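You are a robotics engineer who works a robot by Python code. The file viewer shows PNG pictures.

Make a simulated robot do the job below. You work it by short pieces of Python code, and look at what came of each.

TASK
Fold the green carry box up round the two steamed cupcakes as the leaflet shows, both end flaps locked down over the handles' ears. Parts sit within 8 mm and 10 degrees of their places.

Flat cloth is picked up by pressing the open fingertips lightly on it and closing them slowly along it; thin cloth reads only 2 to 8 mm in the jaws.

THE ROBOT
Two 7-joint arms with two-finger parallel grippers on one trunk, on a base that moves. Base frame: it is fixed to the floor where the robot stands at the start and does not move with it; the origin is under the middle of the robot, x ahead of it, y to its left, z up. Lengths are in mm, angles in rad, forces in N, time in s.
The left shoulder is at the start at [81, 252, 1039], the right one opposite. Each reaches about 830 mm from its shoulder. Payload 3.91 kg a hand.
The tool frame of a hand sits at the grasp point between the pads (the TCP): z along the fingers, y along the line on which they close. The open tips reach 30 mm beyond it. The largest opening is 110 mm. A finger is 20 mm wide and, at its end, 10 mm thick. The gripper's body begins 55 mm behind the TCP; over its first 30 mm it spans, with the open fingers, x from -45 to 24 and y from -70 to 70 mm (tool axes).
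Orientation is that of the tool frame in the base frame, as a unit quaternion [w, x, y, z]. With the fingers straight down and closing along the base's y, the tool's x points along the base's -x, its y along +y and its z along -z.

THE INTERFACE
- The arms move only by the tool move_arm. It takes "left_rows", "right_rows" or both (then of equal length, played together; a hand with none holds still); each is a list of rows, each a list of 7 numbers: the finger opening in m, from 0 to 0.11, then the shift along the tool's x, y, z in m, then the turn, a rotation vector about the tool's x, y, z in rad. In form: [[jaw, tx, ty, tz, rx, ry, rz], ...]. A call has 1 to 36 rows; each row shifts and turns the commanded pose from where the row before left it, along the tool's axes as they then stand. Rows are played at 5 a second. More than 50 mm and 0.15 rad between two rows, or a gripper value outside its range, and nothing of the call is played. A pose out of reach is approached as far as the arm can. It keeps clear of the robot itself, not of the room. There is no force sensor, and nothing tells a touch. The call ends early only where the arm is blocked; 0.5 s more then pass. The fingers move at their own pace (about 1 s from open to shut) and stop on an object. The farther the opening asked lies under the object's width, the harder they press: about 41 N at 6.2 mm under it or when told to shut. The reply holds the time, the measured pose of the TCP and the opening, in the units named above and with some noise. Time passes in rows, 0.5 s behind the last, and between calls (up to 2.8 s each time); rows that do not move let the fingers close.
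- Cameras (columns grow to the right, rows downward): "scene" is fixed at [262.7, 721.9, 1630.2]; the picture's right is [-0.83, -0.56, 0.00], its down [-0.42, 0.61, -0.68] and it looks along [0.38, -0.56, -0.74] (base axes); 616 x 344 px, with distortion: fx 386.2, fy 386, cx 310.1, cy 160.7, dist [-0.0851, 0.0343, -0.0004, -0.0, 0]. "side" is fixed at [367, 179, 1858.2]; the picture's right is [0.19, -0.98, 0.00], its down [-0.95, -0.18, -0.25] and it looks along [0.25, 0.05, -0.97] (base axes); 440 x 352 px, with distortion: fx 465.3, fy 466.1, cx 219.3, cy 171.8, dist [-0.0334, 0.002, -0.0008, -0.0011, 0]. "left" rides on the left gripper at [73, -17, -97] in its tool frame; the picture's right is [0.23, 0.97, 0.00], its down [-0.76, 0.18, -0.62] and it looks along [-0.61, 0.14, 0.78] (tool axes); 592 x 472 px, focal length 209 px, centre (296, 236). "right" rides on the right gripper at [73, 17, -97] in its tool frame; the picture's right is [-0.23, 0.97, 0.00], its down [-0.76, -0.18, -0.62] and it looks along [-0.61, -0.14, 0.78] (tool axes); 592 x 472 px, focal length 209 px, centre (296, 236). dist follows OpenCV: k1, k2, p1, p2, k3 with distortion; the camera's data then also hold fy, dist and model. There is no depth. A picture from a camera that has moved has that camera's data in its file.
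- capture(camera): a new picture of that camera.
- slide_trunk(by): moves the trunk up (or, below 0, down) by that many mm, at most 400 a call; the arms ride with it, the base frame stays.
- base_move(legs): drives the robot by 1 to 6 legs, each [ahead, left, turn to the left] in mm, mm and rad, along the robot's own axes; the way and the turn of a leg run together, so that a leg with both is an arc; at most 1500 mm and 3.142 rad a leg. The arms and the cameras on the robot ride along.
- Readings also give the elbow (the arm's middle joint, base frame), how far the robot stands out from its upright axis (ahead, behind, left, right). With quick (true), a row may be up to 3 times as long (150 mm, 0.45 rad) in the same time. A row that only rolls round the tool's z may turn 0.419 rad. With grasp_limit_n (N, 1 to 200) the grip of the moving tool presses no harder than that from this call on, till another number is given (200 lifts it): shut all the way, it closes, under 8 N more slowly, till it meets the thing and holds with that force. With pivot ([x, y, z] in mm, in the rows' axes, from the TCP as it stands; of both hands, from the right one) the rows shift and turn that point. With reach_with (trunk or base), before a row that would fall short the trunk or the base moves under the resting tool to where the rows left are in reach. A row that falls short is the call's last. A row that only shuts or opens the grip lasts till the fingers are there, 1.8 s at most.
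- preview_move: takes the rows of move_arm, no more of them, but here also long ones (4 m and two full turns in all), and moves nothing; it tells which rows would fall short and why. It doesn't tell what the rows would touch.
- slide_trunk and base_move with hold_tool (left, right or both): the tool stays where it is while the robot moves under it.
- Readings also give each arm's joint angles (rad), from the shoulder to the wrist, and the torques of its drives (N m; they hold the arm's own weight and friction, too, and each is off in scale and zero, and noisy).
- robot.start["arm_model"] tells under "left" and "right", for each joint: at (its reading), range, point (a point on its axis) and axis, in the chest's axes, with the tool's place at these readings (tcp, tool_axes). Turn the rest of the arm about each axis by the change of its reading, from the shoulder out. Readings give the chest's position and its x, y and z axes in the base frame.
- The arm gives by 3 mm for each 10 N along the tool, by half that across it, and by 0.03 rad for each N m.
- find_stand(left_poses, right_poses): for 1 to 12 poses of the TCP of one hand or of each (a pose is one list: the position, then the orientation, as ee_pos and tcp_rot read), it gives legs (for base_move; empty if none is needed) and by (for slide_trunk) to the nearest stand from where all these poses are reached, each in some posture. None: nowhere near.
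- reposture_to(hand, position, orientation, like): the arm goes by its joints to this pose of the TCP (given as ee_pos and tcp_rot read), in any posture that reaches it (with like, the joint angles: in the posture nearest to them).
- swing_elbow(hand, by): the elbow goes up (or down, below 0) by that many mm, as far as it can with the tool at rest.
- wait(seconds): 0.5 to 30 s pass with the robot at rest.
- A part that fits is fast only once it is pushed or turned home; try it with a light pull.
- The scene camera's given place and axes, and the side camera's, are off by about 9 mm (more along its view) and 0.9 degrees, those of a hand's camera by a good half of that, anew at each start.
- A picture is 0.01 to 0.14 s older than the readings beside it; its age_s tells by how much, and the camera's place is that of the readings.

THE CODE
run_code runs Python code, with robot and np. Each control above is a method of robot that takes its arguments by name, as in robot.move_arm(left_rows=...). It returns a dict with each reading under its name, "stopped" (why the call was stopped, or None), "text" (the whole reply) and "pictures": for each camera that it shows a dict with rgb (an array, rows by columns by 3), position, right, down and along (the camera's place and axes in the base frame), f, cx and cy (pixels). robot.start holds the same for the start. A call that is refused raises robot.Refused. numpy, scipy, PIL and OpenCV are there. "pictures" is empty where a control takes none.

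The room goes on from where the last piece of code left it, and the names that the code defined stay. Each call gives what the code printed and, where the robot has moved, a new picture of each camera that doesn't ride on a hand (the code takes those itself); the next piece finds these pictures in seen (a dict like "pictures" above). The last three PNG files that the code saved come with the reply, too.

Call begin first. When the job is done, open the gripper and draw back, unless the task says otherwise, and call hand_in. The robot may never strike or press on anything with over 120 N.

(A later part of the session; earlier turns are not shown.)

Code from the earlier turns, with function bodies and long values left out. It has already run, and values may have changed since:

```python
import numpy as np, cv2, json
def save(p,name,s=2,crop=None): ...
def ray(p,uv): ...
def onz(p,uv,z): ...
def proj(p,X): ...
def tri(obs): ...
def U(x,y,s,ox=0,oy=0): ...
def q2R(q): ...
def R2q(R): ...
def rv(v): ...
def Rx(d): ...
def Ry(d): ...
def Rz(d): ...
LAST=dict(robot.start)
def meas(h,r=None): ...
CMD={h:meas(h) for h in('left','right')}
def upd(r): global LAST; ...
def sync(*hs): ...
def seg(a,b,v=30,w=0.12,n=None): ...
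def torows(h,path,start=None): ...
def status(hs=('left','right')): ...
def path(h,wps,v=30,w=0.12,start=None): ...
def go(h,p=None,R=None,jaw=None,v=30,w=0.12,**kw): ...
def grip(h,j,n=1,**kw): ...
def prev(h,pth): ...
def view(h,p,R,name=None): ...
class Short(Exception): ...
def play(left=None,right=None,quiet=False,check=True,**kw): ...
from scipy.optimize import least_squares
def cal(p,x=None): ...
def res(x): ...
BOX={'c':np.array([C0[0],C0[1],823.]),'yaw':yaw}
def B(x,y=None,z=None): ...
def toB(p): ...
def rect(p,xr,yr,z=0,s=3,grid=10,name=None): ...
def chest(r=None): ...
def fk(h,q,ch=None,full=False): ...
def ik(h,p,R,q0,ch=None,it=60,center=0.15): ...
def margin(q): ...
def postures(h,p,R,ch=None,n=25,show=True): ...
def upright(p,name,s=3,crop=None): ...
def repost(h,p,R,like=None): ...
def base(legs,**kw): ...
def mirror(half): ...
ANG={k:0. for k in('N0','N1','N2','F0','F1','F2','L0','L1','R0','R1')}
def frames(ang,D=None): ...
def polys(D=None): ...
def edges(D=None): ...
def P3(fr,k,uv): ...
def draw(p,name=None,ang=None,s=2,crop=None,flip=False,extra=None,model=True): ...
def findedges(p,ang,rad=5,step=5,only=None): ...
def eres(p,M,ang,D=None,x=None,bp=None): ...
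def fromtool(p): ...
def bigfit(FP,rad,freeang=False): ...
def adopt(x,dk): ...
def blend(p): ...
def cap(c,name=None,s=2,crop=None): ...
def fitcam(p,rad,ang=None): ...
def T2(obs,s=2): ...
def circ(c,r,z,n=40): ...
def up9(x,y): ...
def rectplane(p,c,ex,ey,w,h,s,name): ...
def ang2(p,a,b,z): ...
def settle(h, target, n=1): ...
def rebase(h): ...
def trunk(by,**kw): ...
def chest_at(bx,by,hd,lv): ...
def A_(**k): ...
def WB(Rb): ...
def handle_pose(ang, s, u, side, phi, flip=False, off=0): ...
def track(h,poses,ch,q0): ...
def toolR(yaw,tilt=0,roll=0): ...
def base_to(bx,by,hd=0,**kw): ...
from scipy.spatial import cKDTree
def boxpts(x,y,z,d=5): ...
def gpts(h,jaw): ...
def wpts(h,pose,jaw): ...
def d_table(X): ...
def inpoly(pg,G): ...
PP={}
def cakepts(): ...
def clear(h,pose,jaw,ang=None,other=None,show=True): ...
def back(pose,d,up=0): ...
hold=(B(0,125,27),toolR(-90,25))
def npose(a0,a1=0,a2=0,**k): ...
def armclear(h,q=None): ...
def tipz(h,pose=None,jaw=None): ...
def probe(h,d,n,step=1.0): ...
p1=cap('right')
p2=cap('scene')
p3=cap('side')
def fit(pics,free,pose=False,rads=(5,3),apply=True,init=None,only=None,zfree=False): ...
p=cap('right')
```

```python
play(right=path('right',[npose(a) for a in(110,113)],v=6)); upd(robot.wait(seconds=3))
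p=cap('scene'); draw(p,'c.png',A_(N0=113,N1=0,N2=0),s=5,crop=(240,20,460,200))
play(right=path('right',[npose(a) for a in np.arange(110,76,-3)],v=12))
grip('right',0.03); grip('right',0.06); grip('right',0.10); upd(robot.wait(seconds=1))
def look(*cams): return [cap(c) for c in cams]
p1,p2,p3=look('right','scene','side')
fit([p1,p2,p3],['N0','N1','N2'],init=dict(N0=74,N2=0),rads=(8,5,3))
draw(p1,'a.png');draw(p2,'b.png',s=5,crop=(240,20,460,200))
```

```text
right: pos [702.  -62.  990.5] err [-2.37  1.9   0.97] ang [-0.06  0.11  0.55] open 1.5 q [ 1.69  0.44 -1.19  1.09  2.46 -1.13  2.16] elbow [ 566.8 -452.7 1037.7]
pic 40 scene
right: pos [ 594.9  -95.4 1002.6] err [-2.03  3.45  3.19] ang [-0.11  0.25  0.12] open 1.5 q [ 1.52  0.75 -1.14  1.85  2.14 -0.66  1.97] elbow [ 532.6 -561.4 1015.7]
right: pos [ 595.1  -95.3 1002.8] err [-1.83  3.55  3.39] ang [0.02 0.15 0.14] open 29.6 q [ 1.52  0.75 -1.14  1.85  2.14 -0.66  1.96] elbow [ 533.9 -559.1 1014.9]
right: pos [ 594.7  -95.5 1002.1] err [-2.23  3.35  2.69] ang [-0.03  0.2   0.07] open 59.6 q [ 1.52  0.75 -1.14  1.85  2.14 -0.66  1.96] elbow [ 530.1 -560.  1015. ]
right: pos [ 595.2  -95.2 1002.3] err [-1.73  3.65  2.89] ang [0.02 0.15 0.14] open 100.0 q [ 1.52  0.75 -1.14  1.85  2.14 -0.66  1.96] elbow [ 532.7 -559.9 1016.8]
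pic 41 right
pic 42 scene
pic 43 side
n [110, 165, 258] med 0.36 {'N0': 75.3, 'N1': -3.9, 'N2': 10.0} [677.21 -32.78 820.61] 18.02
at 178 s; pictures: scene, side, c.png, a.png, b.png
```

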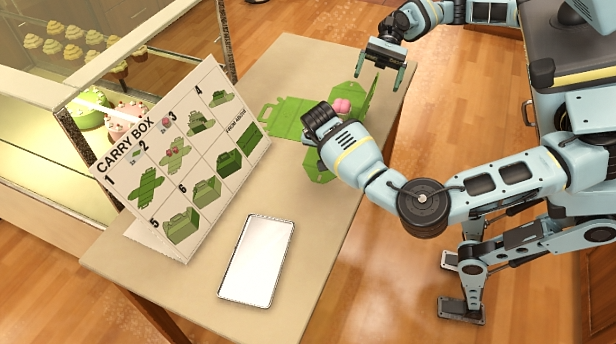

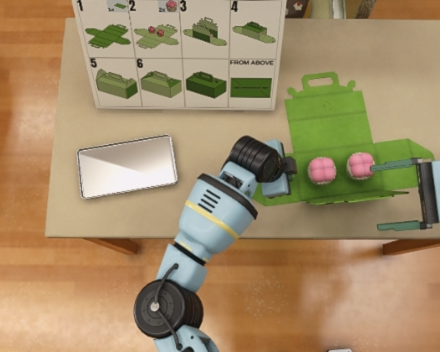

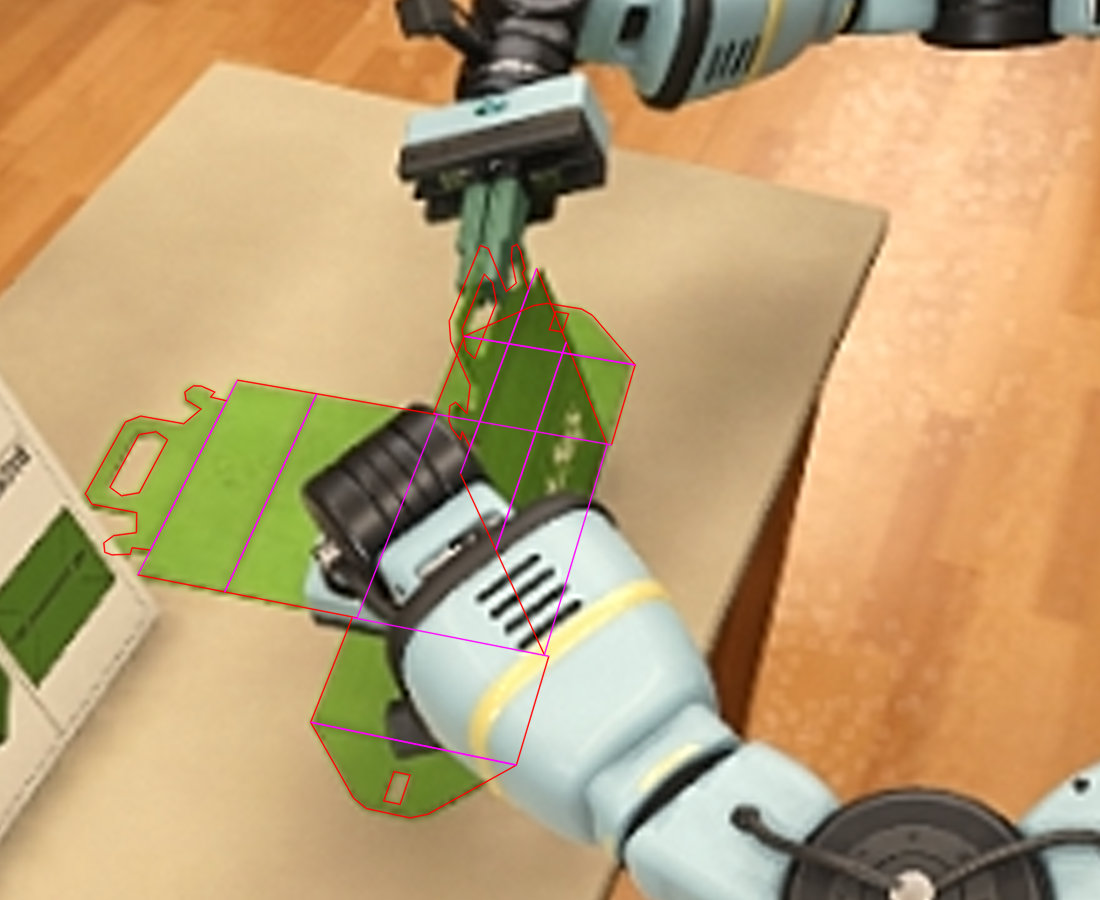

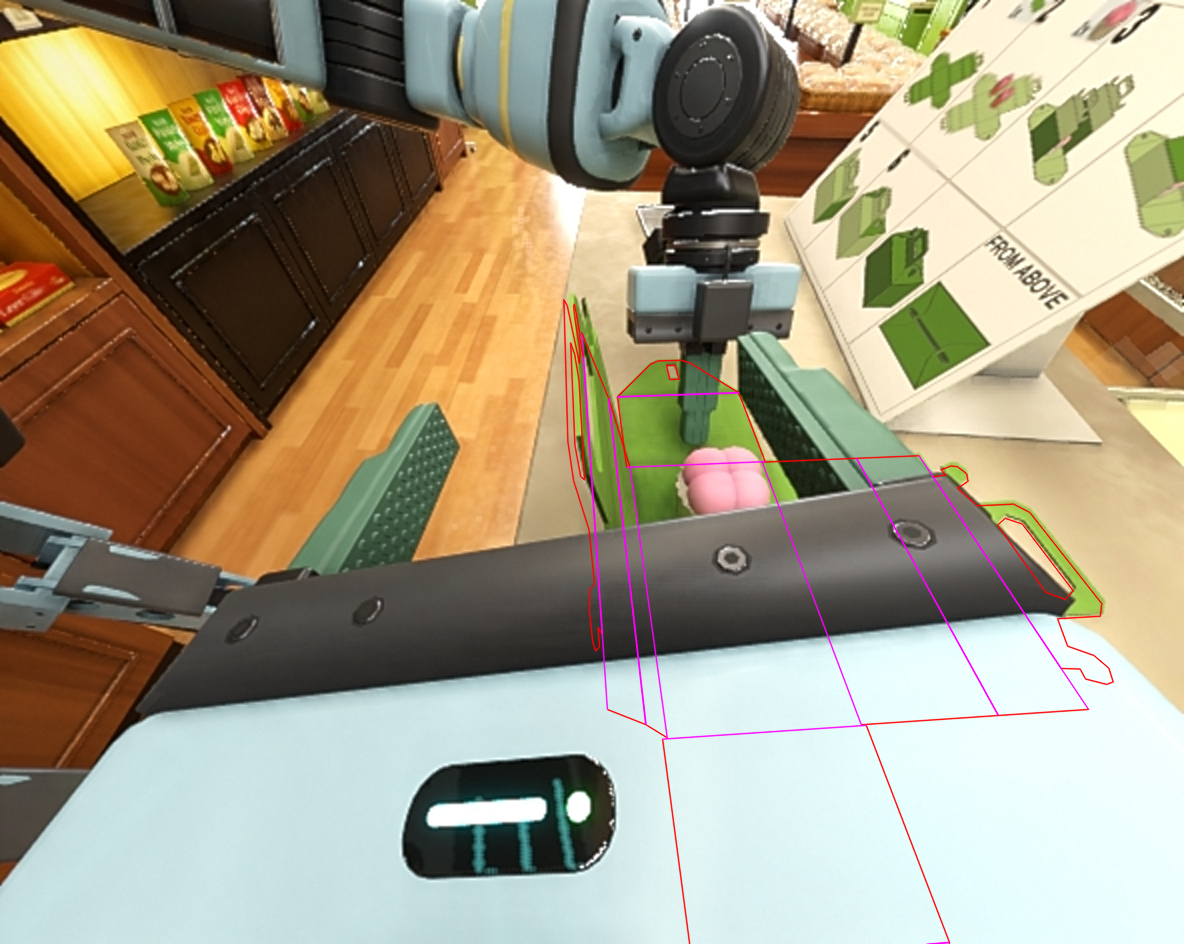

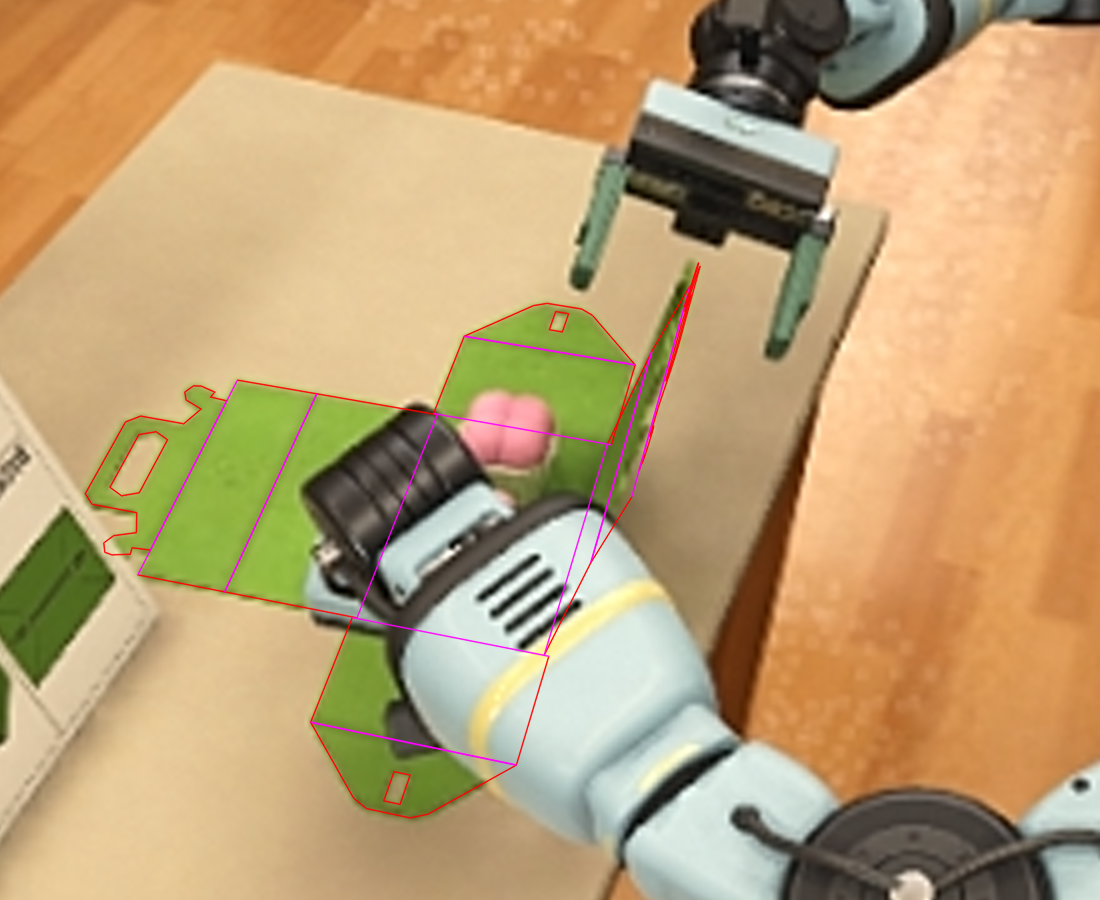

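```python
ANG.update(N0=76.5,N1=0,N2=0)
rebase('right')
go('right',*back(CMD['right'],120),v=25)
go('left',B(0,150,110),v=15)
def edge_pose(ang,u=35,lift=0):
    o,uu,v,n=frames(ang)['F2']; up=n if n[2]>0 or True else -n
    z=-n; x=-uu
    return B(o+uu*u+n*(30-2+lift)),WB(np.stack([x,np.cross(z,x),z],1))
def AF(a,b,c): return A_(F0=a,F1=b,F2=c)
print(frames(ANG)['F2'],edge_pose(ANG))
keys=[AF(0,0,0),AF(0,20,-20),AF(20,22,-35),AF(50,22,-45),AF(80,22,-55),AF(44,8,-25)]
farfold=[AF(44,0,-19),AF(70,10,-25),AF(108,15,-30),AF(100,60,-70),AF(90,110,-115),AF(80,120,-120)]
for st in[(-450,30,20,95),(-420,60,10,95),(-420,0,10,95),(-450,30,20,30)]:
    ch=chest_at(*st)
    poses=[edge_pose(a) for a in keys]
    m,w,Q=track('right',poses,ch,[2.2,.3,-1.5,1.2,1.6,-1.6,.7]); print(st,'edge m %.2f err %.1f'%(m,w),Q[0],Q[4])
    poses=[handle_pose(a,'F',48,-38,10) for a in farfold]
    for q0 in postures('right',*poses[0],ch,n=8,show=False)[:3]:
        m,w,Q=track('right',poses,ch,q0); print('   side m %.2f err %.1f'%(m,w),Q[0],Q[2],Q[-1])
    print('   left',[round(margin(q),2) for q in postures('left',*hold,ch,n=6,show=False)])
for a in keys: clear('right',edge_pose(a),0.087,a,(hold,0))
for a in farfold: clear('right',handle_pose(a,'F',48,-38,10),0.002,a,(hold,0))
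```

```text
right: pos [ 625.5 -207.8 1031.8] err [ 1.48 -0.01 -1.06] ang [ 0.09  0.2  -0.03] open 100.0 q [ 1.44  1.   -0.96  1.86  2.37 -0.87  1.8 ] elbow [ 496.2 -633.7 1035.1]
left: pos [630.4 109.4 932.1] err [-0.4  -0.46  1.49] ang [-0.03 -0.09 -0.01] open 0.0 q [ 1.73  0.56 -1.14  1.37  1.58 -1.46 -0.84] elbow [ 314.   278.6 1054.1]
(array([191.01,   0.  ,   0.  ]), array([1., 0., 0.]), array([0., 1., 0.]), array([0., 0., 1.])) (array([892.13,  37.14, 848.61]), array([[-0.95, -0.31,  0.  ],
       [-0.31,  0.95,  0.  ],
       [ 0.  ,  0.  , -1.  ]]))
(-450, 30, 20, 95) edge m 0.12 err 0.0 [ 1.89  0.57 -1.61  1.17  1.5  -1.41  0.96] [ 2.22  0.76 -1.78  2.4   0.84 -1.75  1.96]
   side m 0.22 err 0.0 [ 1.73  0.98 -1.66  1.21  0.06  1.14 -0.83] [ 1.57  1.53 -1.49  2.29 -0.08  0.41 -1.92] [ 1.46  1.4  -1.5   2.08 -0.01  0.53 -1.88]
   side m 0.22 err 0.0 [ 1.06  0.64 -0.25  1.21 -0.99  1.42 -0.26] [ 0.35  0.78  0.17  2.29 -1.25  1.   -0.89] [ 0.38  0.74  0.04  2.07 -1.19  1.04 -0.92]
   side m 0.16 err 0.0 [ 1.08  0.69 -0.34  1.21  2.23 -1.37  2.85] [ 0.32  0.94  0.1   2.29  2.   -0.84  2.18] [ 0.38  0.85 -0.03  2.07  2.05 -0.93  2.17]
   left [0.62, 0.56]
(-420, 60, 10, 95) edge m 0.13 err 0.0 [ 1.9   0.4  -1.62  1.13  1.5  -1.42  0.91] [ 2.23  0.62 -1.78  2.39  0.84 -1.7   1.94]
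   side m 0.26 err 0.0 [ 1.76  0.8  -1.68  1.15  0.02  1.18 -0.8 ] [ 1.6   1.37 -1.48  2.25 -0.27  0.47 -1.74] [ 1.48  1.24 -1.48  2.04 -0.21  0.58 -1.69]
   side m 0.26 err 0.0 [ 1.19  0.55 -0.45  1.15 -0.96  1.44 -0.29] [ 0.54  0.82 -0.09  2.25 -1.2   0.98 -0.93] [ 0.57  0.77 -0.2   2.04 -1.14  1.04 -0.95]
   side m 0.16 err 0.0 [ 1.2   0.56 -0.48  1.15  2.2  -1.42  2.84] [ 0.55  0.9  -0.14  2.25  2.   -0.91  2.17] [ 0.58  0.81 -0.24  2.04  2.04 -1.    2.17]
   left [0.63, 0.33, 0.2]
(-420, 0, 10, 95) edge m 0.27 err 0.0 [ 1.9   0.23 -1.62  0.97  1.5  -1.42  0.93] [ 2.27  0.41 -1.8   2.25  0.9  -1.69  2.02]
   side m 0.25 err 0.0 [ 1.78  0.7  -1.71  1.16  0.05  1.07 -0.8 ] [ 1.69  1.19 -1.56  2.27 -0.38  0.28 -1.6 ] [ 1.51  1.09 -1.49  2.05 -0.3   0.43 -1.58]
   side m 0.25 err 0.0 [ 1.21  0.43 -0.45  1.16 -1.06  1.37 -0.25] [ 0.69  0.7  -0.28  2.27 -1.43  0.94 -0.76] [ 0.67  0.66 -0.34  2.05 -1.32  0.98 -0.82]
   side m 0.07 err 0.0 [ 1.17  0.35 -0.31  1.16  1.94 -1.45  2.93] [ 0.66  0.61 -0.21  2.27  1.67 -1.04  2.39] [ 0.65  0.59 -0.28  2.05  1.77 -1.05  2.34]
   left [0.59, 0.42, 0.35]
(-450, 30, 20, 30) edge m 0.11 err 0.0 [ 2.08  0.62 -1.6   1.27  1.56 -1.51  1.  ] [ 2.47  0.77 -1.7   2.4   1.05 -1.77  1.91]
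   side m 0.14 err 0.0 [ 1.92  1.07 -1.64  1.36  0.01  1.08 -0.69] [ 1.87  1.6  -1.5   2.37 -0.26  0.43 -1.55] [ 1.74  1.49 -1.55  2.19 -0.11  0.51 -1.63]
   side m 0.14 err 0.0 [ 1.18  0.73 -0.27  1.36 -0.94  1.36 -0.11] [ 0.52  0.89  0.22  2.37 -1.2   0.96 -0.69] [ 0.51  0.85  0.1   2.19 -1.15  1.   -0.74]
   side m 0.12 err 0.0 [ 1.29  0.89 -0.59  1.36  2.48 -1.21  2.89] [ 0.33  1.32  0.18  2.37  2.36 -0.57  2.09] [ 0.5   1.12 -0.06  2.19  2.25 -0.74  2.2 ]
   left [0.51]
{'tabF': -1, 'tabB': 84, 'leaf': 43, 'cake': 122, 'F:F2': 1, 'hand': 95}
{'tabF': 18, 'tabB': 103, 'leaf': 41, 'cake': 131, 'F:F2': 1, 'hand': 98}
{'tabF': 67, 'tabB': 149, 'leaf': 43, 'cake': 138, 'F:F2': 1, 'hand': 100}
{'tabF': 125, 'tabB': 189, 'leaf': 90, 'cake': 131, 'F:F2': 1, 'hand': 78}
{'tabF': 151, 'tabB': 168, 'leaf': 158, 'cake': 110, 'B:N2': 9, 'F:F2': 1, 'hand': 68}
{'tabF': 110, 'tabB': 174, 'leaf': 73, 'cake': 120, 'F:F2': 1, 'hand': 82}
{'tabF': 96, 'tabB': 36, 'leaf': 125, 'cake': 154, 'B:F1': 15, 'F:F2': 1, 'B:F2': 16, 'hand': 160}
{'tabF': 152, 'tabB': 101, 'leaf': 164, 'cake': 125, 'B:F1': 15, 'F:F2': 1, 'B:F2': 16, 'hand': 138}
{'tabF': 156, 'tabB': 134, 'leaf': 248, 'cake': 88, 'B:N1': 16, 'B:N2': 24, 'B:F1': 15, 'F:F2': 1, 'B:F2': 16, 'hand': 132}
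{'tabF': 133, 'tabB': 113, 'leaf': 245, 'cake': 67, 'B:N1': 5, 'B:N2': 15, 'B:F1': 15, 'F:F2': 1, 'B:F2': 16, 'hand': 123}
{'tabF': 96, 'tabB': 71, 'leaf': 219, 'cake': 41, 'B:N0': 10, 'B:N1': 10, 'B:F0': 5, 'B:F1': 4, 'F:F2': 1, 'B:F2': 16, 'hand': 116}
{'tabF': 93, 'tabB': 63, 'leaf': 206, 'cake': 42, 'B:F0': 4, 'B:F1': 3, 'F:F2': 1, 'B:F2': 16, 'hand': 115}
at 181 s; pictures: scene, side
```

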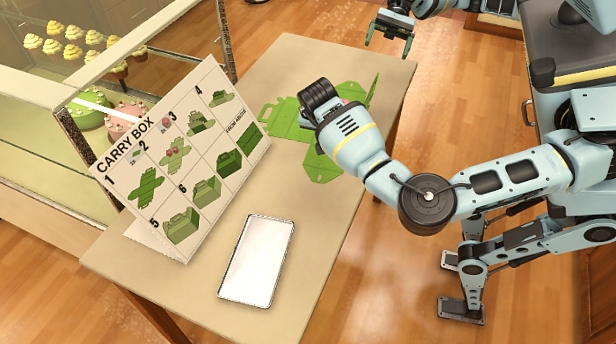

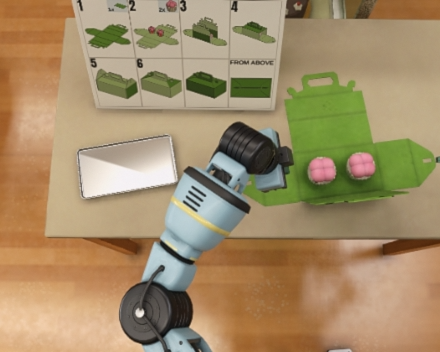

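```python
play(right=path('right',[(B(-100,-220,280),CMD['right'][1]),(B(-60,-250,260),toolR(0,20))],v=40,w=.14),left=path('left',[(B(-100,200,200),toolR(-90,25))],v=30))
r=base_to(-430,20,12)
print(toB(meas('left')[0]),toB(meas('right')[0]))
```

```text
left: pos [ 519.5  126.5 1019.2] err [-0.74  0.03 -1.41] ang [-0.2  -0.17 -0.23] open 0.0 q [ 1.77  0.86 -1.04  1.84  1.75 -1.57 -0.61] elbow [ 242.   338.6 1088.4]
right: pos [ 698.6 -290.  1079.1] err [ 1.11 -0.93 -1.51] ang [ 0.05 -0.06  0.33] open 100.0 q [ 2.04  0.85 -1.18  1.88  1.38 -1.75  0.95] elbow [ 546.8 -581.2 1142.8]
[263.0, -148.4, 0.525] [560.0, 292.0, 566.0, 561.0]
left: pos [ 589.5  271.3 1019.1] err [0. 0. 0.] ang [0. 0. 0.] open 0.0 q [ 1.77  0.86 -1.04  1.84  1.75 -1.57 -0.61] elbow [ 268.9  422.  1085.5]
right: pos [ 852.9  -96.9 1080. ] err [0. 0. 0.] ang [0. 0. 0.] open 100.0 q [ 2.04  0.85 -1.18  1.88  1.39 -1.75  0.96] elbow [ 768.5 -416.8 1147. ]
[ 10.67 316.29 198.49] [ 147.24 -115.33  259.39]
at 188 s; pictures: scene, side
```

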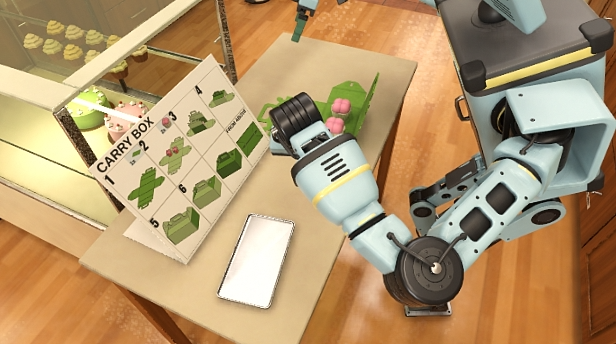

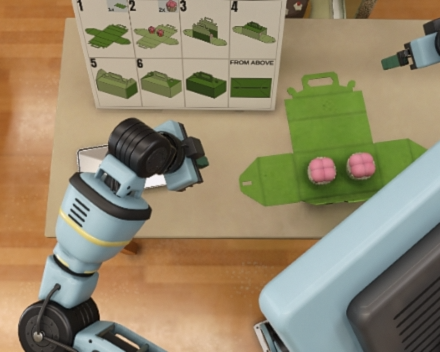

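```python
ep=edge_pose(ANG)
play(right=path('right',[(B(200,-40,170),toolR(0,0),0.098)],v=30,w=.1),left=path('left',[(B(0,150,90),toolR(-90,25))],v=30))
rebase('left'); rebase('right')
p1=cap('right')
go('right',*back(ep,50),v=15); armclear('right')
p2=cap('right'); p3,p4=look('scene','side')
fit([p1,p2],[],pose=True,apply=False,zfree=True); fit([p3,p4],[],pose=True,apply=False)
draw(p1,'a.png'); draw(p2,'b.png')
```

```text
left: pos [630.7 109.9 909.6] err [-0.1   0.04 -1.01] ang [0.18 0.06 0.14] open 0.0 q [ 1.64  0.52 -1.24  1.87  1.49 -1.41 -0.52] elbow [ 359.9  365.9 1028.3]
right: pos [878.3  -7.8 991.6] err [-1.47  1.14  0.99] ang [-0.19 -0.26  0.04] open 98.0 q [ 1.95  0.48 -1.27  1.29  1.42 -1.8   1.  ] elbow [ 774.7 -288.1 1115.6]
pic 44 right
right: pos [892.4  37.  896. ] err [ 0.27 -0.14 -2.61] ang [-0.19 -0.26  0.04] open 98.0 q [ 1.85  0.33 -1.34  1.04  1.32 -1.62  0.9 ] elbow [ 754.6 -240.3 1079.6]
right arm axis to table 259, leaflet 132 elbow [  14.04 -224.08  257.64] wrist [227.02  -0.85 265.62]
pic 45 right
pic 46 scene
pic 47 side
n [121, 97] med 0.31 {} [676.76 -32.15 820.47] 18.31
n [114, 199] med 0.38 {} [676.96 -32.11 820.61] 18.16
at 191 s; pictures: scene, side, a.png, b.png
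```

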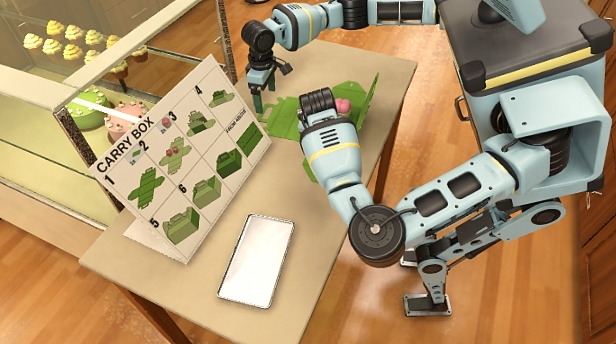

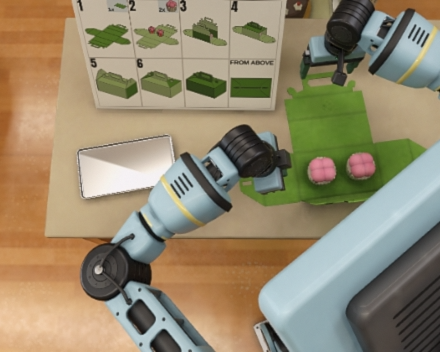

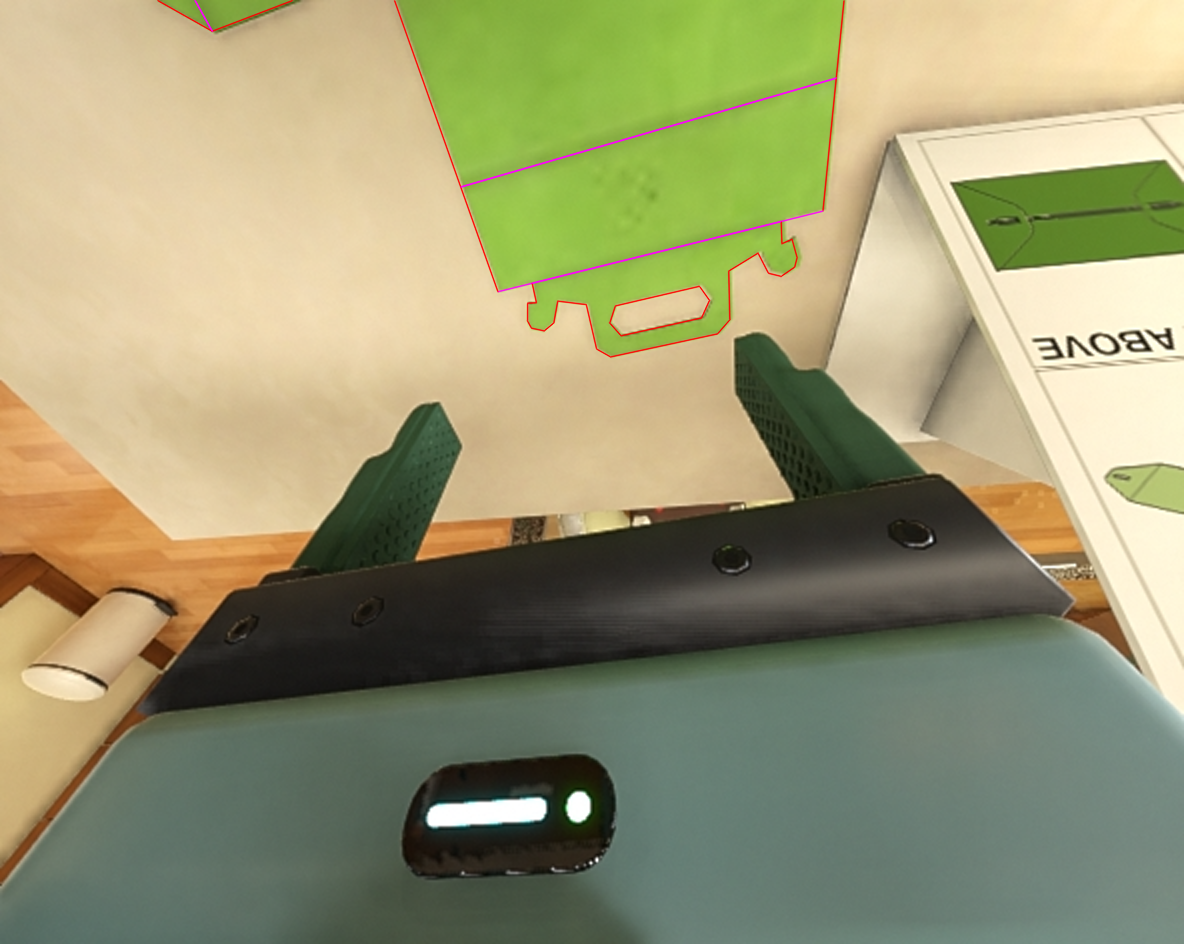

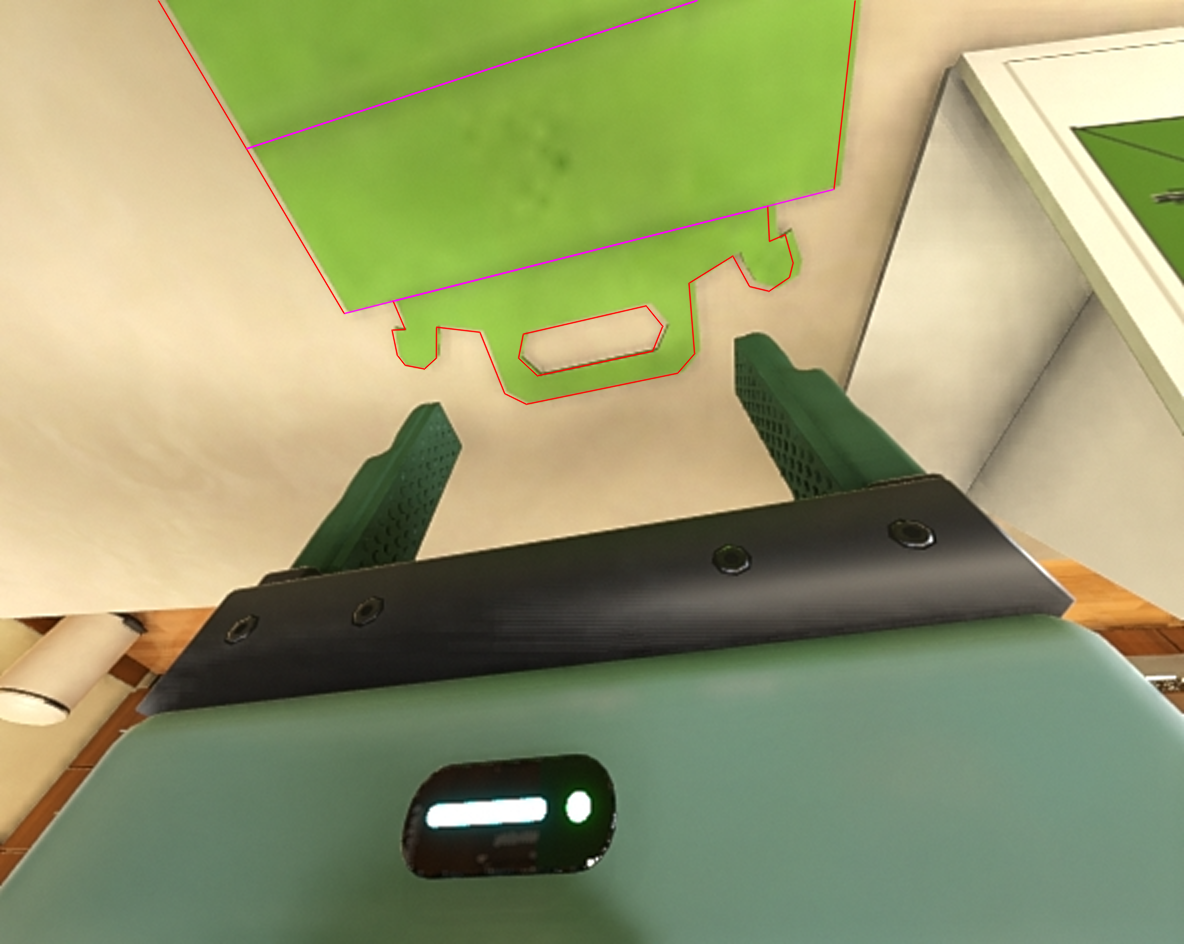

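```python
BOX['c']=np.array([676.85,-32.1,820.6]); BOX['yaw']=18.28
ep=edge_pose(ANG); rebase('right')
go('right',*back(ep,15),v=10); rebase('right')
go('right',*back(ep,6),v=3)
probe('right',[0,0,-1],8)
p=cap('right'); draw(p,'a.png',s=4,crop=(150,100,450,290))
```

```text
right: pos [893.8  37.7 864.4] err [ 2.35 -1.09  0.8 ] ang [-0.19 -0.26 -0.22] open 98.0 q [ 1.8   0.31 -1.35  1.01  1.29 -1.57  0.89] elbow [ 750.8 -236.2 1061.1]
right: pos [890.1  39.3 855.5] err [-1.35  0.51  0.9 ] ang [-0.19 -0.26 -0.22] open 98.0 q [ 1.78  0.3  -1.35  1.01  1.28 -1.56  0.89] elbow [ 751.4 -232.8 1057.2]
cmd tip 823.6 meas tip 823.5 err [-1.75  0.91  0.2 ] tq [21.59  0.62  5.44  1.62 -0.13  0.06 -0.09]
cmd tip 822.6 meas tip 822.0 err [-1.45  1.21 -0.3 ] tq [21.42  0.31  5.86  1.59 -0.13 -0.05 -0.17]
cmd tip 821.6 meas tip 821.2 err [-1.15  1.41 -0.1 ] tq [21.47  0.12  5.65  1.69 -0.08 -0.01 -0.19]
cmd tip 820.6 meas tip 819.4 err [-1.35  0.11 -0.9 ] tq [21.77 -0.11  5.34  1.66 -0.11  0.08 -0.11]
cmd tip 819.6 meas tip 819.4 err [-1.35  0.11  0.1 ] tq [21.82  0.96  5.96  1.64 -0.07  0.01 -0.15]
cmd tip 818.6 meas tip 819.1 err [-1.35  0.21  0.7 ] tq [20.46  0.48  5.57  1.47 -0.09  0.04 -0.13]
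cmd tip 817.6 meas tip 819.0 err [-1.35  0.01  1.6 ] tq [18.42  0.62  4.51  2.43  0.04 -0.35 -0.25]
cmd tip 816.6 meas tip 819.7 err [-2.05  0.01  3.1 ] tq [18.87  0.74  4.1   1.74 -0.1   0.03 -0.24]
pic 48 right
at 198 s; pictures: scene, side, a.png
```

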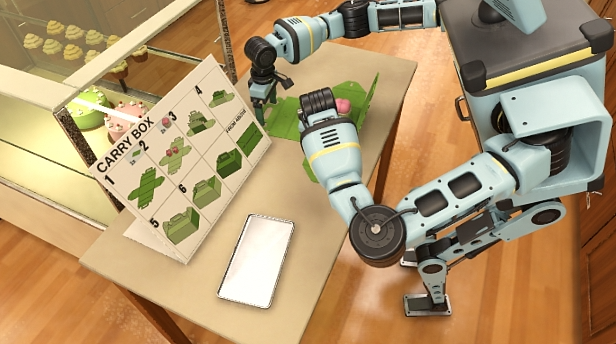

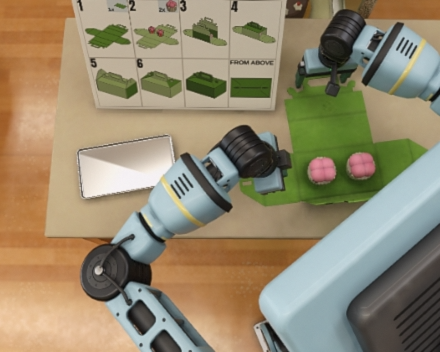

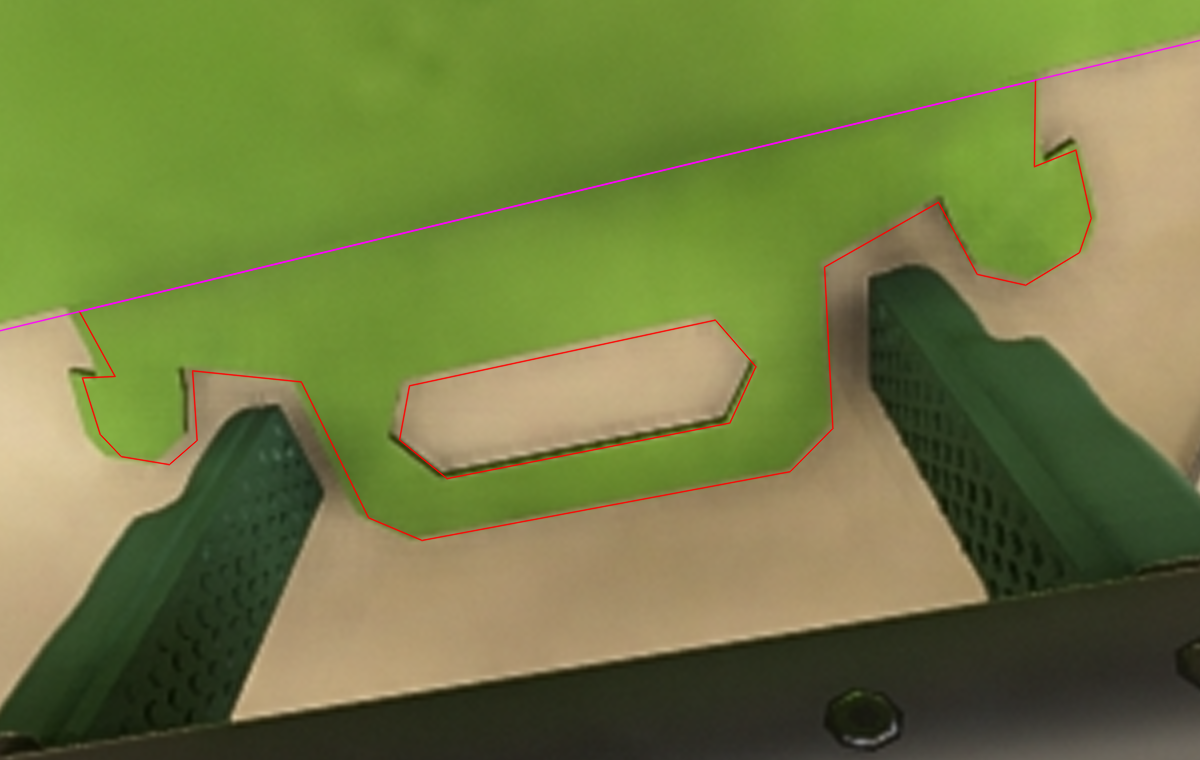

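```python
play(right=[(CMD['right'][0]+[0,0,1],CMD['right'][1])],quiet=True)
grip('right',0.092,grasp_limit_n=7)
grip('right',0.078,n=3,grasp_limit_n=7)
grip('right',0.078,n=2,grasp_limit_n=11)
p=cap('right'); draw(p,'a.png',s=4,crop=(150,100,450,290))
```

```text
right: pos [889.4  39.  849.7] err [-2.05  0.21  2.1 ] ang [-0.    0.   -0.09] open 91.9 q [ 1.77  0.3  -1.35  1.    1.28 -1.55  0.89] elbow [ 749.7 -235.3 1055.4]
right: pos [889.4  39.  849.7] err [-2.05  0.21  2.1 ] ang [-0.    0.   -0.09] open 87.3 q [ 1.77  0.3  -1.35  1.    1.28 -1.55  0.89] elbow [ 749.7 -235.3 1055.4]
right: pos [889.4  39.  849.7] err [-2.05  0.21  2.1 ] ang [-0.    0.   -0.09] open 87.3 q [ 1.77  0.3  -1.35  1.    1.28 -1.55  0.89] elbow [ 749.7 -235.3 1055.4]
pic 49 right
at 201 s; pictures: scene, side, a.png
```

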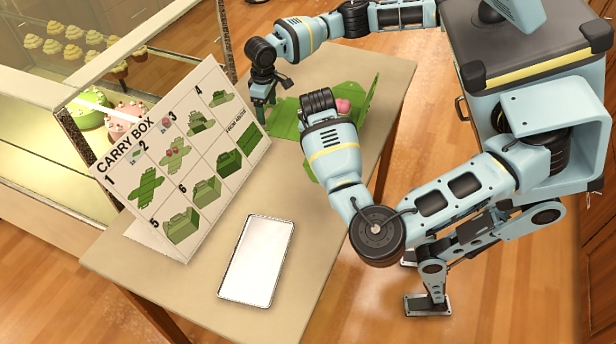

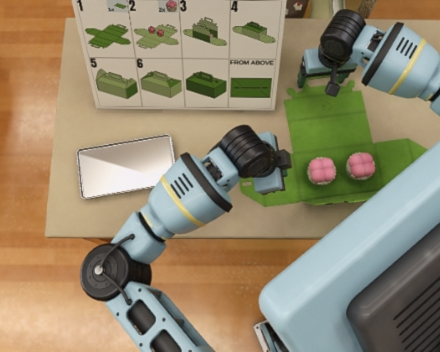

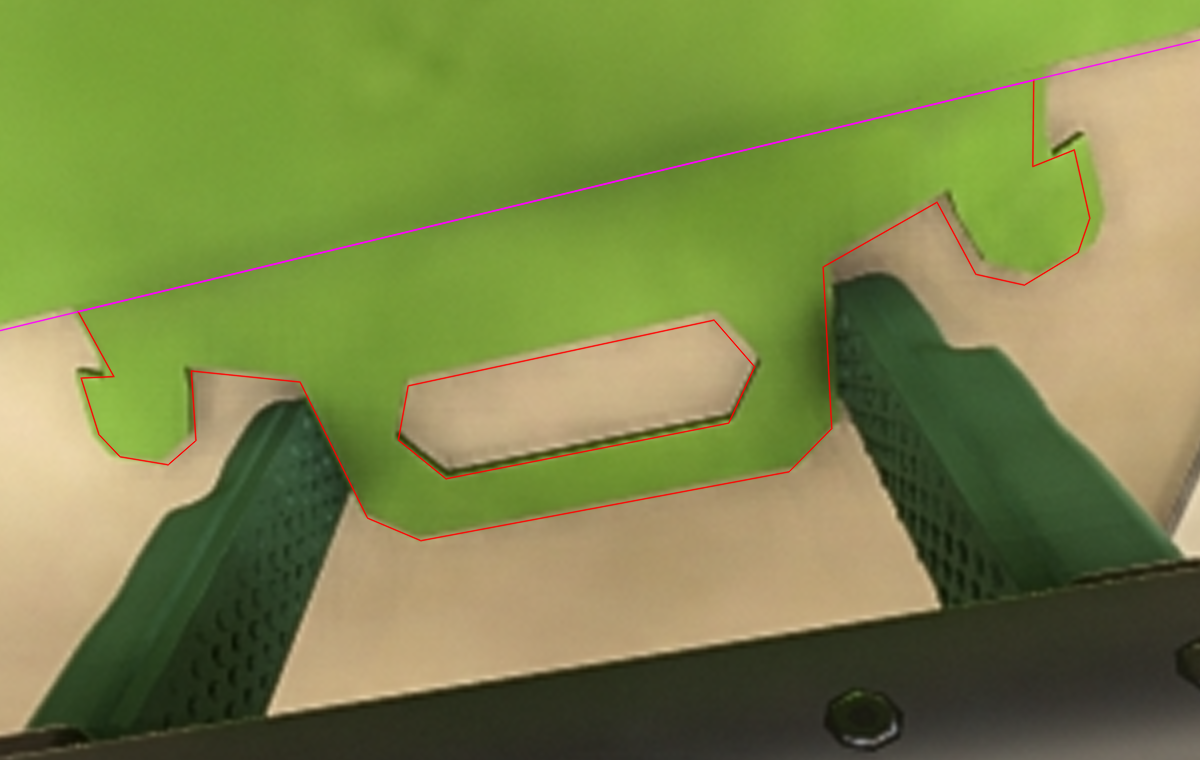

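```python
def hold_down(h,pos,R,press=3.5):
    go(h,np.array(pos)+[0,0,12],R,v=15,quiet=True); rebase(h)
    dz=822.2-tipz(h,CMD[h])
    go(h,CMD[h][0]+[0,0,dz+2],v=3,quiet=True); t0=np.array(LAST[h+'_joint torques'])
    go(h,CMD[h][0]+[0,0,-2-press],v=1.5); print('tip',tipz(h),'dtq',np.array(LAST[h+'_joint torques'])-t0)
hold_down('left',B(0,130,33),toolR(-90,25))
CMD['right']=(CMD['right'][0]+[-1.5,0.3,0],CMD['right'][1])
def angpath(keys,step=3):
    out=[]
    for a,b in zip(keys[:-1],keys[1:]):
        n=max(1,int(np.ceil(max(abs(a[k]-b[k]) for k in a)/step)))
        out+=[{k:a[k]+(b[k]-a[k])*i/n for k in a} for i in range(1,n+1)]
    return out
def EP(a): return edge_pose(a,33.2,1.0)
play(right=[EP(a) for a in angpath([AF(0,0,0),AF(0,20,-20),AF(5,21,-24)],3)])
p=cap('right'); draw(p,'a.png',AF(5,21,-24))
```

```text
left: pos [635.3  90.1 853.6] err [-0.7   0.1   3.48] ang [ 0.03  0.03 -0.12] open 0.0 q [ 1.55  0.47 -1.29  1.82  1.38 -1.33 -0.54] elbow [365.7 346.5 998. ]
tip 822.1824030440744 dtq [-1.64  1.55 -0.44  0.07 -0.12 -0.13 -0.02]
right: pos [883.6  36.  882.3] err [ 0.37 -0.07  0.61] ang [ 0.04 -0.08 -0.2 ] open 87.3 q [ 1.82  0.36 -1.36  1.13  1.3  -1.58  0.96] elbow [ 759.1 -251.6 1068. ]
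pic 50 right
at 207 s; pictures: scene, side, a.png
```

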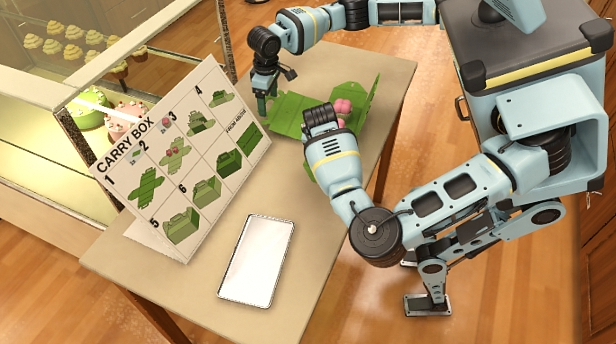

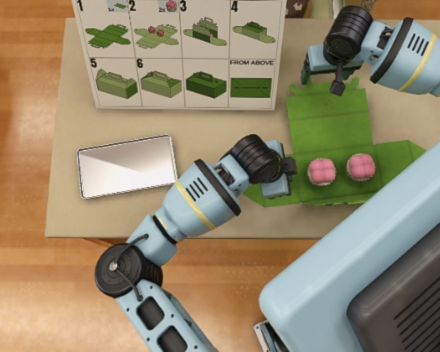

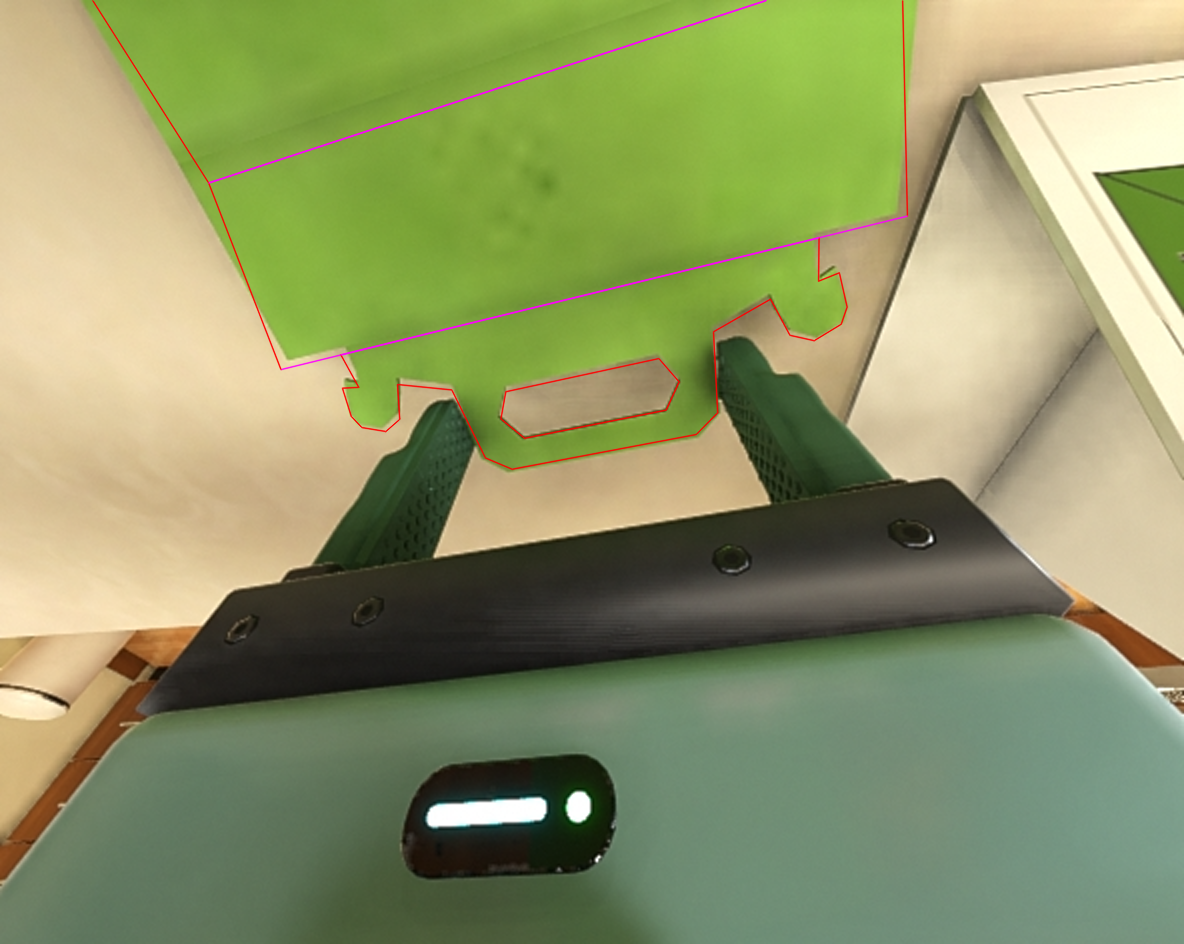

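```python
p3,p4=look('scene','side')
fit([p,p3,p4],['F0','F1','F2'],init=dict(F0=12,F1=2,F2=-10),rads=(6,4,3),pose=True)
draw(p,'a.png'); draw(p3,'b.png',s=5,crop=(240,20,460,200))
print(EP(ANG)[0],meas('right')[0])
```

```text
pic 51 scene
pic 52 side
n [87, 124, 186] med 0.52 {'F0': 9.7, 'F1': 3.7, 'F2': -3.8} [673.56 -32.47 820.6 ] 18.1
[879.17  34.75 880.91] [883.6  36.  882.3]
at 207 s; pictures: a.png, b.png
```

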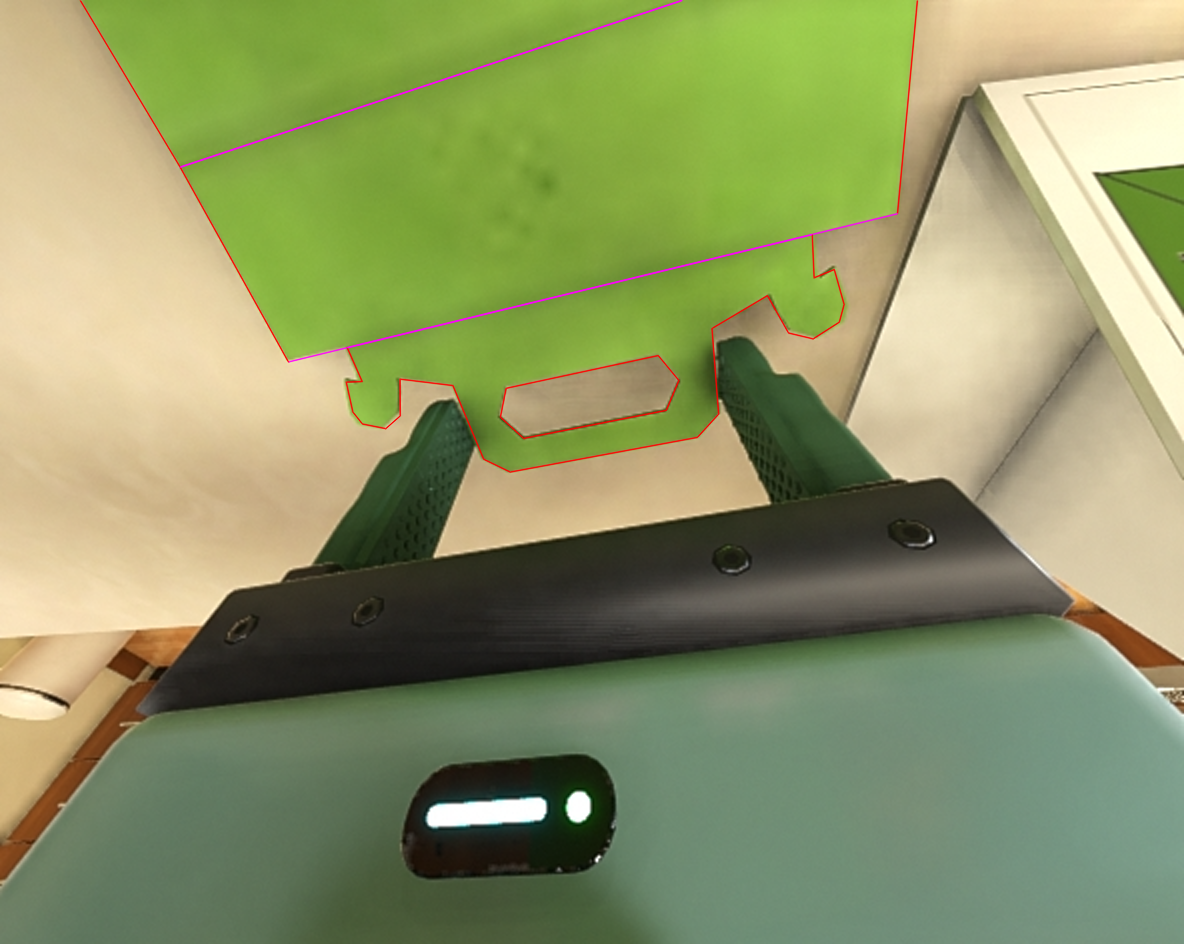

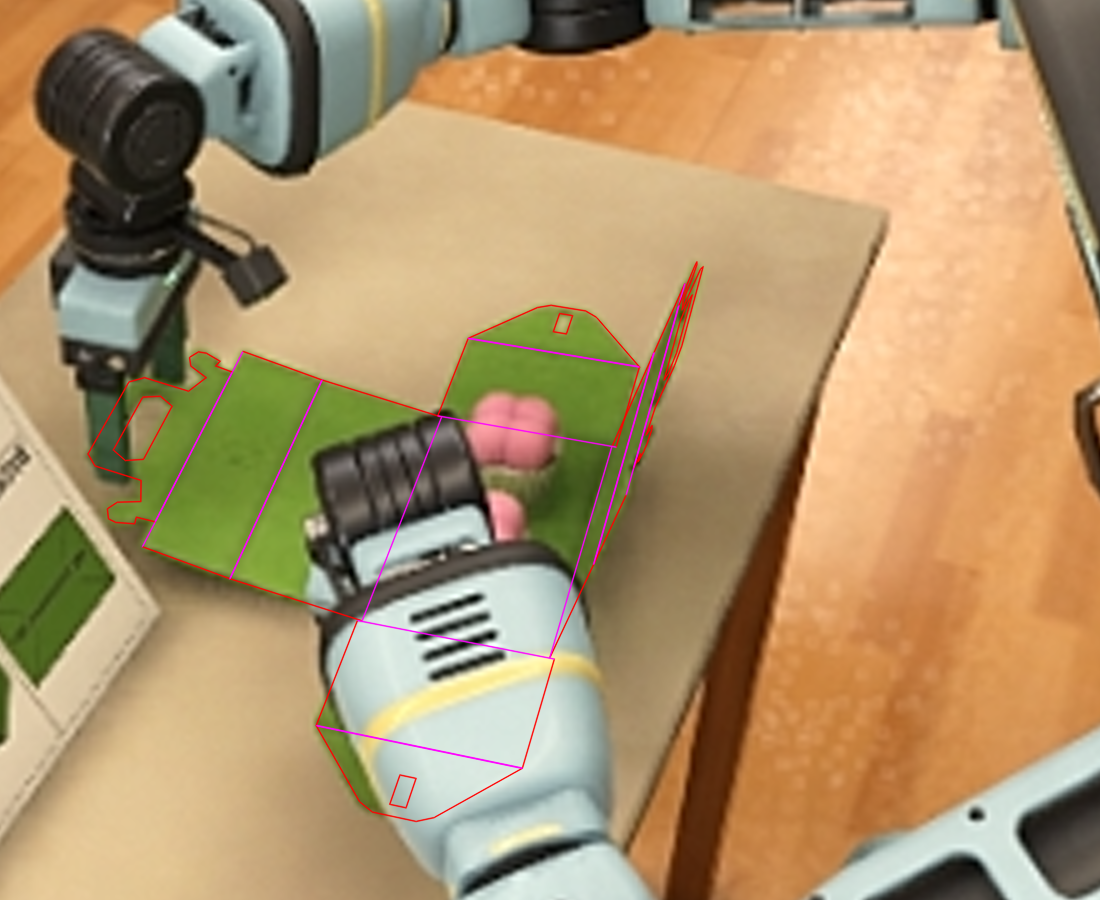

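```python
o,uu,v,n=frames(ANG)['F2']; P,R=meas('right')
for u in(20,25,33,43,49): print(u,R.T@(B(o+uu*u)-P))
UP=38; PV=R.T@(B(o+uu*UP)-P); PV[1]=0; print(PV)
def EP2(a):
    o,uu,v,n=frames(a)['F2']; R=toolR(0,a['tau']); return B(o+uu*UP)-R@PV,R
def AT(a,b,c,t): d=AF(a,b,c); d['tau']=t; return d
keys=[AT(ANG['F0'],ANG['F1'],ANG['F2'],1.5),AT(20,8,-3,17),AT(36,12,0,38),AT(55,12,0,53),AT(70,12,0,60)]
print(EP2(keys[0])[0],P)
hl=(meas('left'),0)
for a in keys: clear('right',EP2(a),0.087,a,hl)
m,w,Q=track('right',[EP2(a) for a in keys],chest(),LAST['right_joint angles']); print(m,w,Q)
prev('right',[EP2(a) for a in angpath(keys,5)])
```

```text
20 [13.98  0.17 31.69]
25 [ 9.02  0.17 31.04]
33 [ 1.09  0.18 30.  ]
43 [-8.83  0.18 28.71]
49 [-14.78   0.19  27.93]
[-3.87  0.   29.35]
[883.83  36.27 882.35] [883.6  36.  882.3]
{'tabF': 33, 'tabB': 117, 'leaf': 39, 'cake': 136, 'F:F2': 0, 'hand': 100}
{'tabF': 66, 'tabB': 143, 'leaf': 47, 'cake': 115, 'F:F2': 0, 'hand': 90}
{'tabF': 109, 'tabB': 147, 'leaf': 74, 'cake': 92, 'F:F2': 0, 'hand': 72}
{'tabF': 141, 'tabB': 143, 'leaf': 115, 'cake': 85, 'F:F2': 0, 'hand': 68}
{'tabF': 157, 'tabB': 141, 'leaf': 156, 'cake': 90, 'B:N1': 24, 'B:N2': 7, 'F:F2': 0, 'hand': 70}
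0.14743895661119 3.8125508104558655e-13 [[ 1.88  0.36 -1.47  1.12  1.39 -1.53  0.97]
 [ 1.94  0.49 -1.53  1.51  1.2  -1.46  1.24]
 [ 2.02  0.58 -1.63  1.91  0.87 -1.51  1.59]
 [ 2.08  0.56 -1.73  2.18  0.63 -1.7   1.84]
 [ 2.15  0.5  -1.82  2.33  0.57 -1.86  2.  ]]
every row is in reach
at 207 s; pictures: scene, side
```

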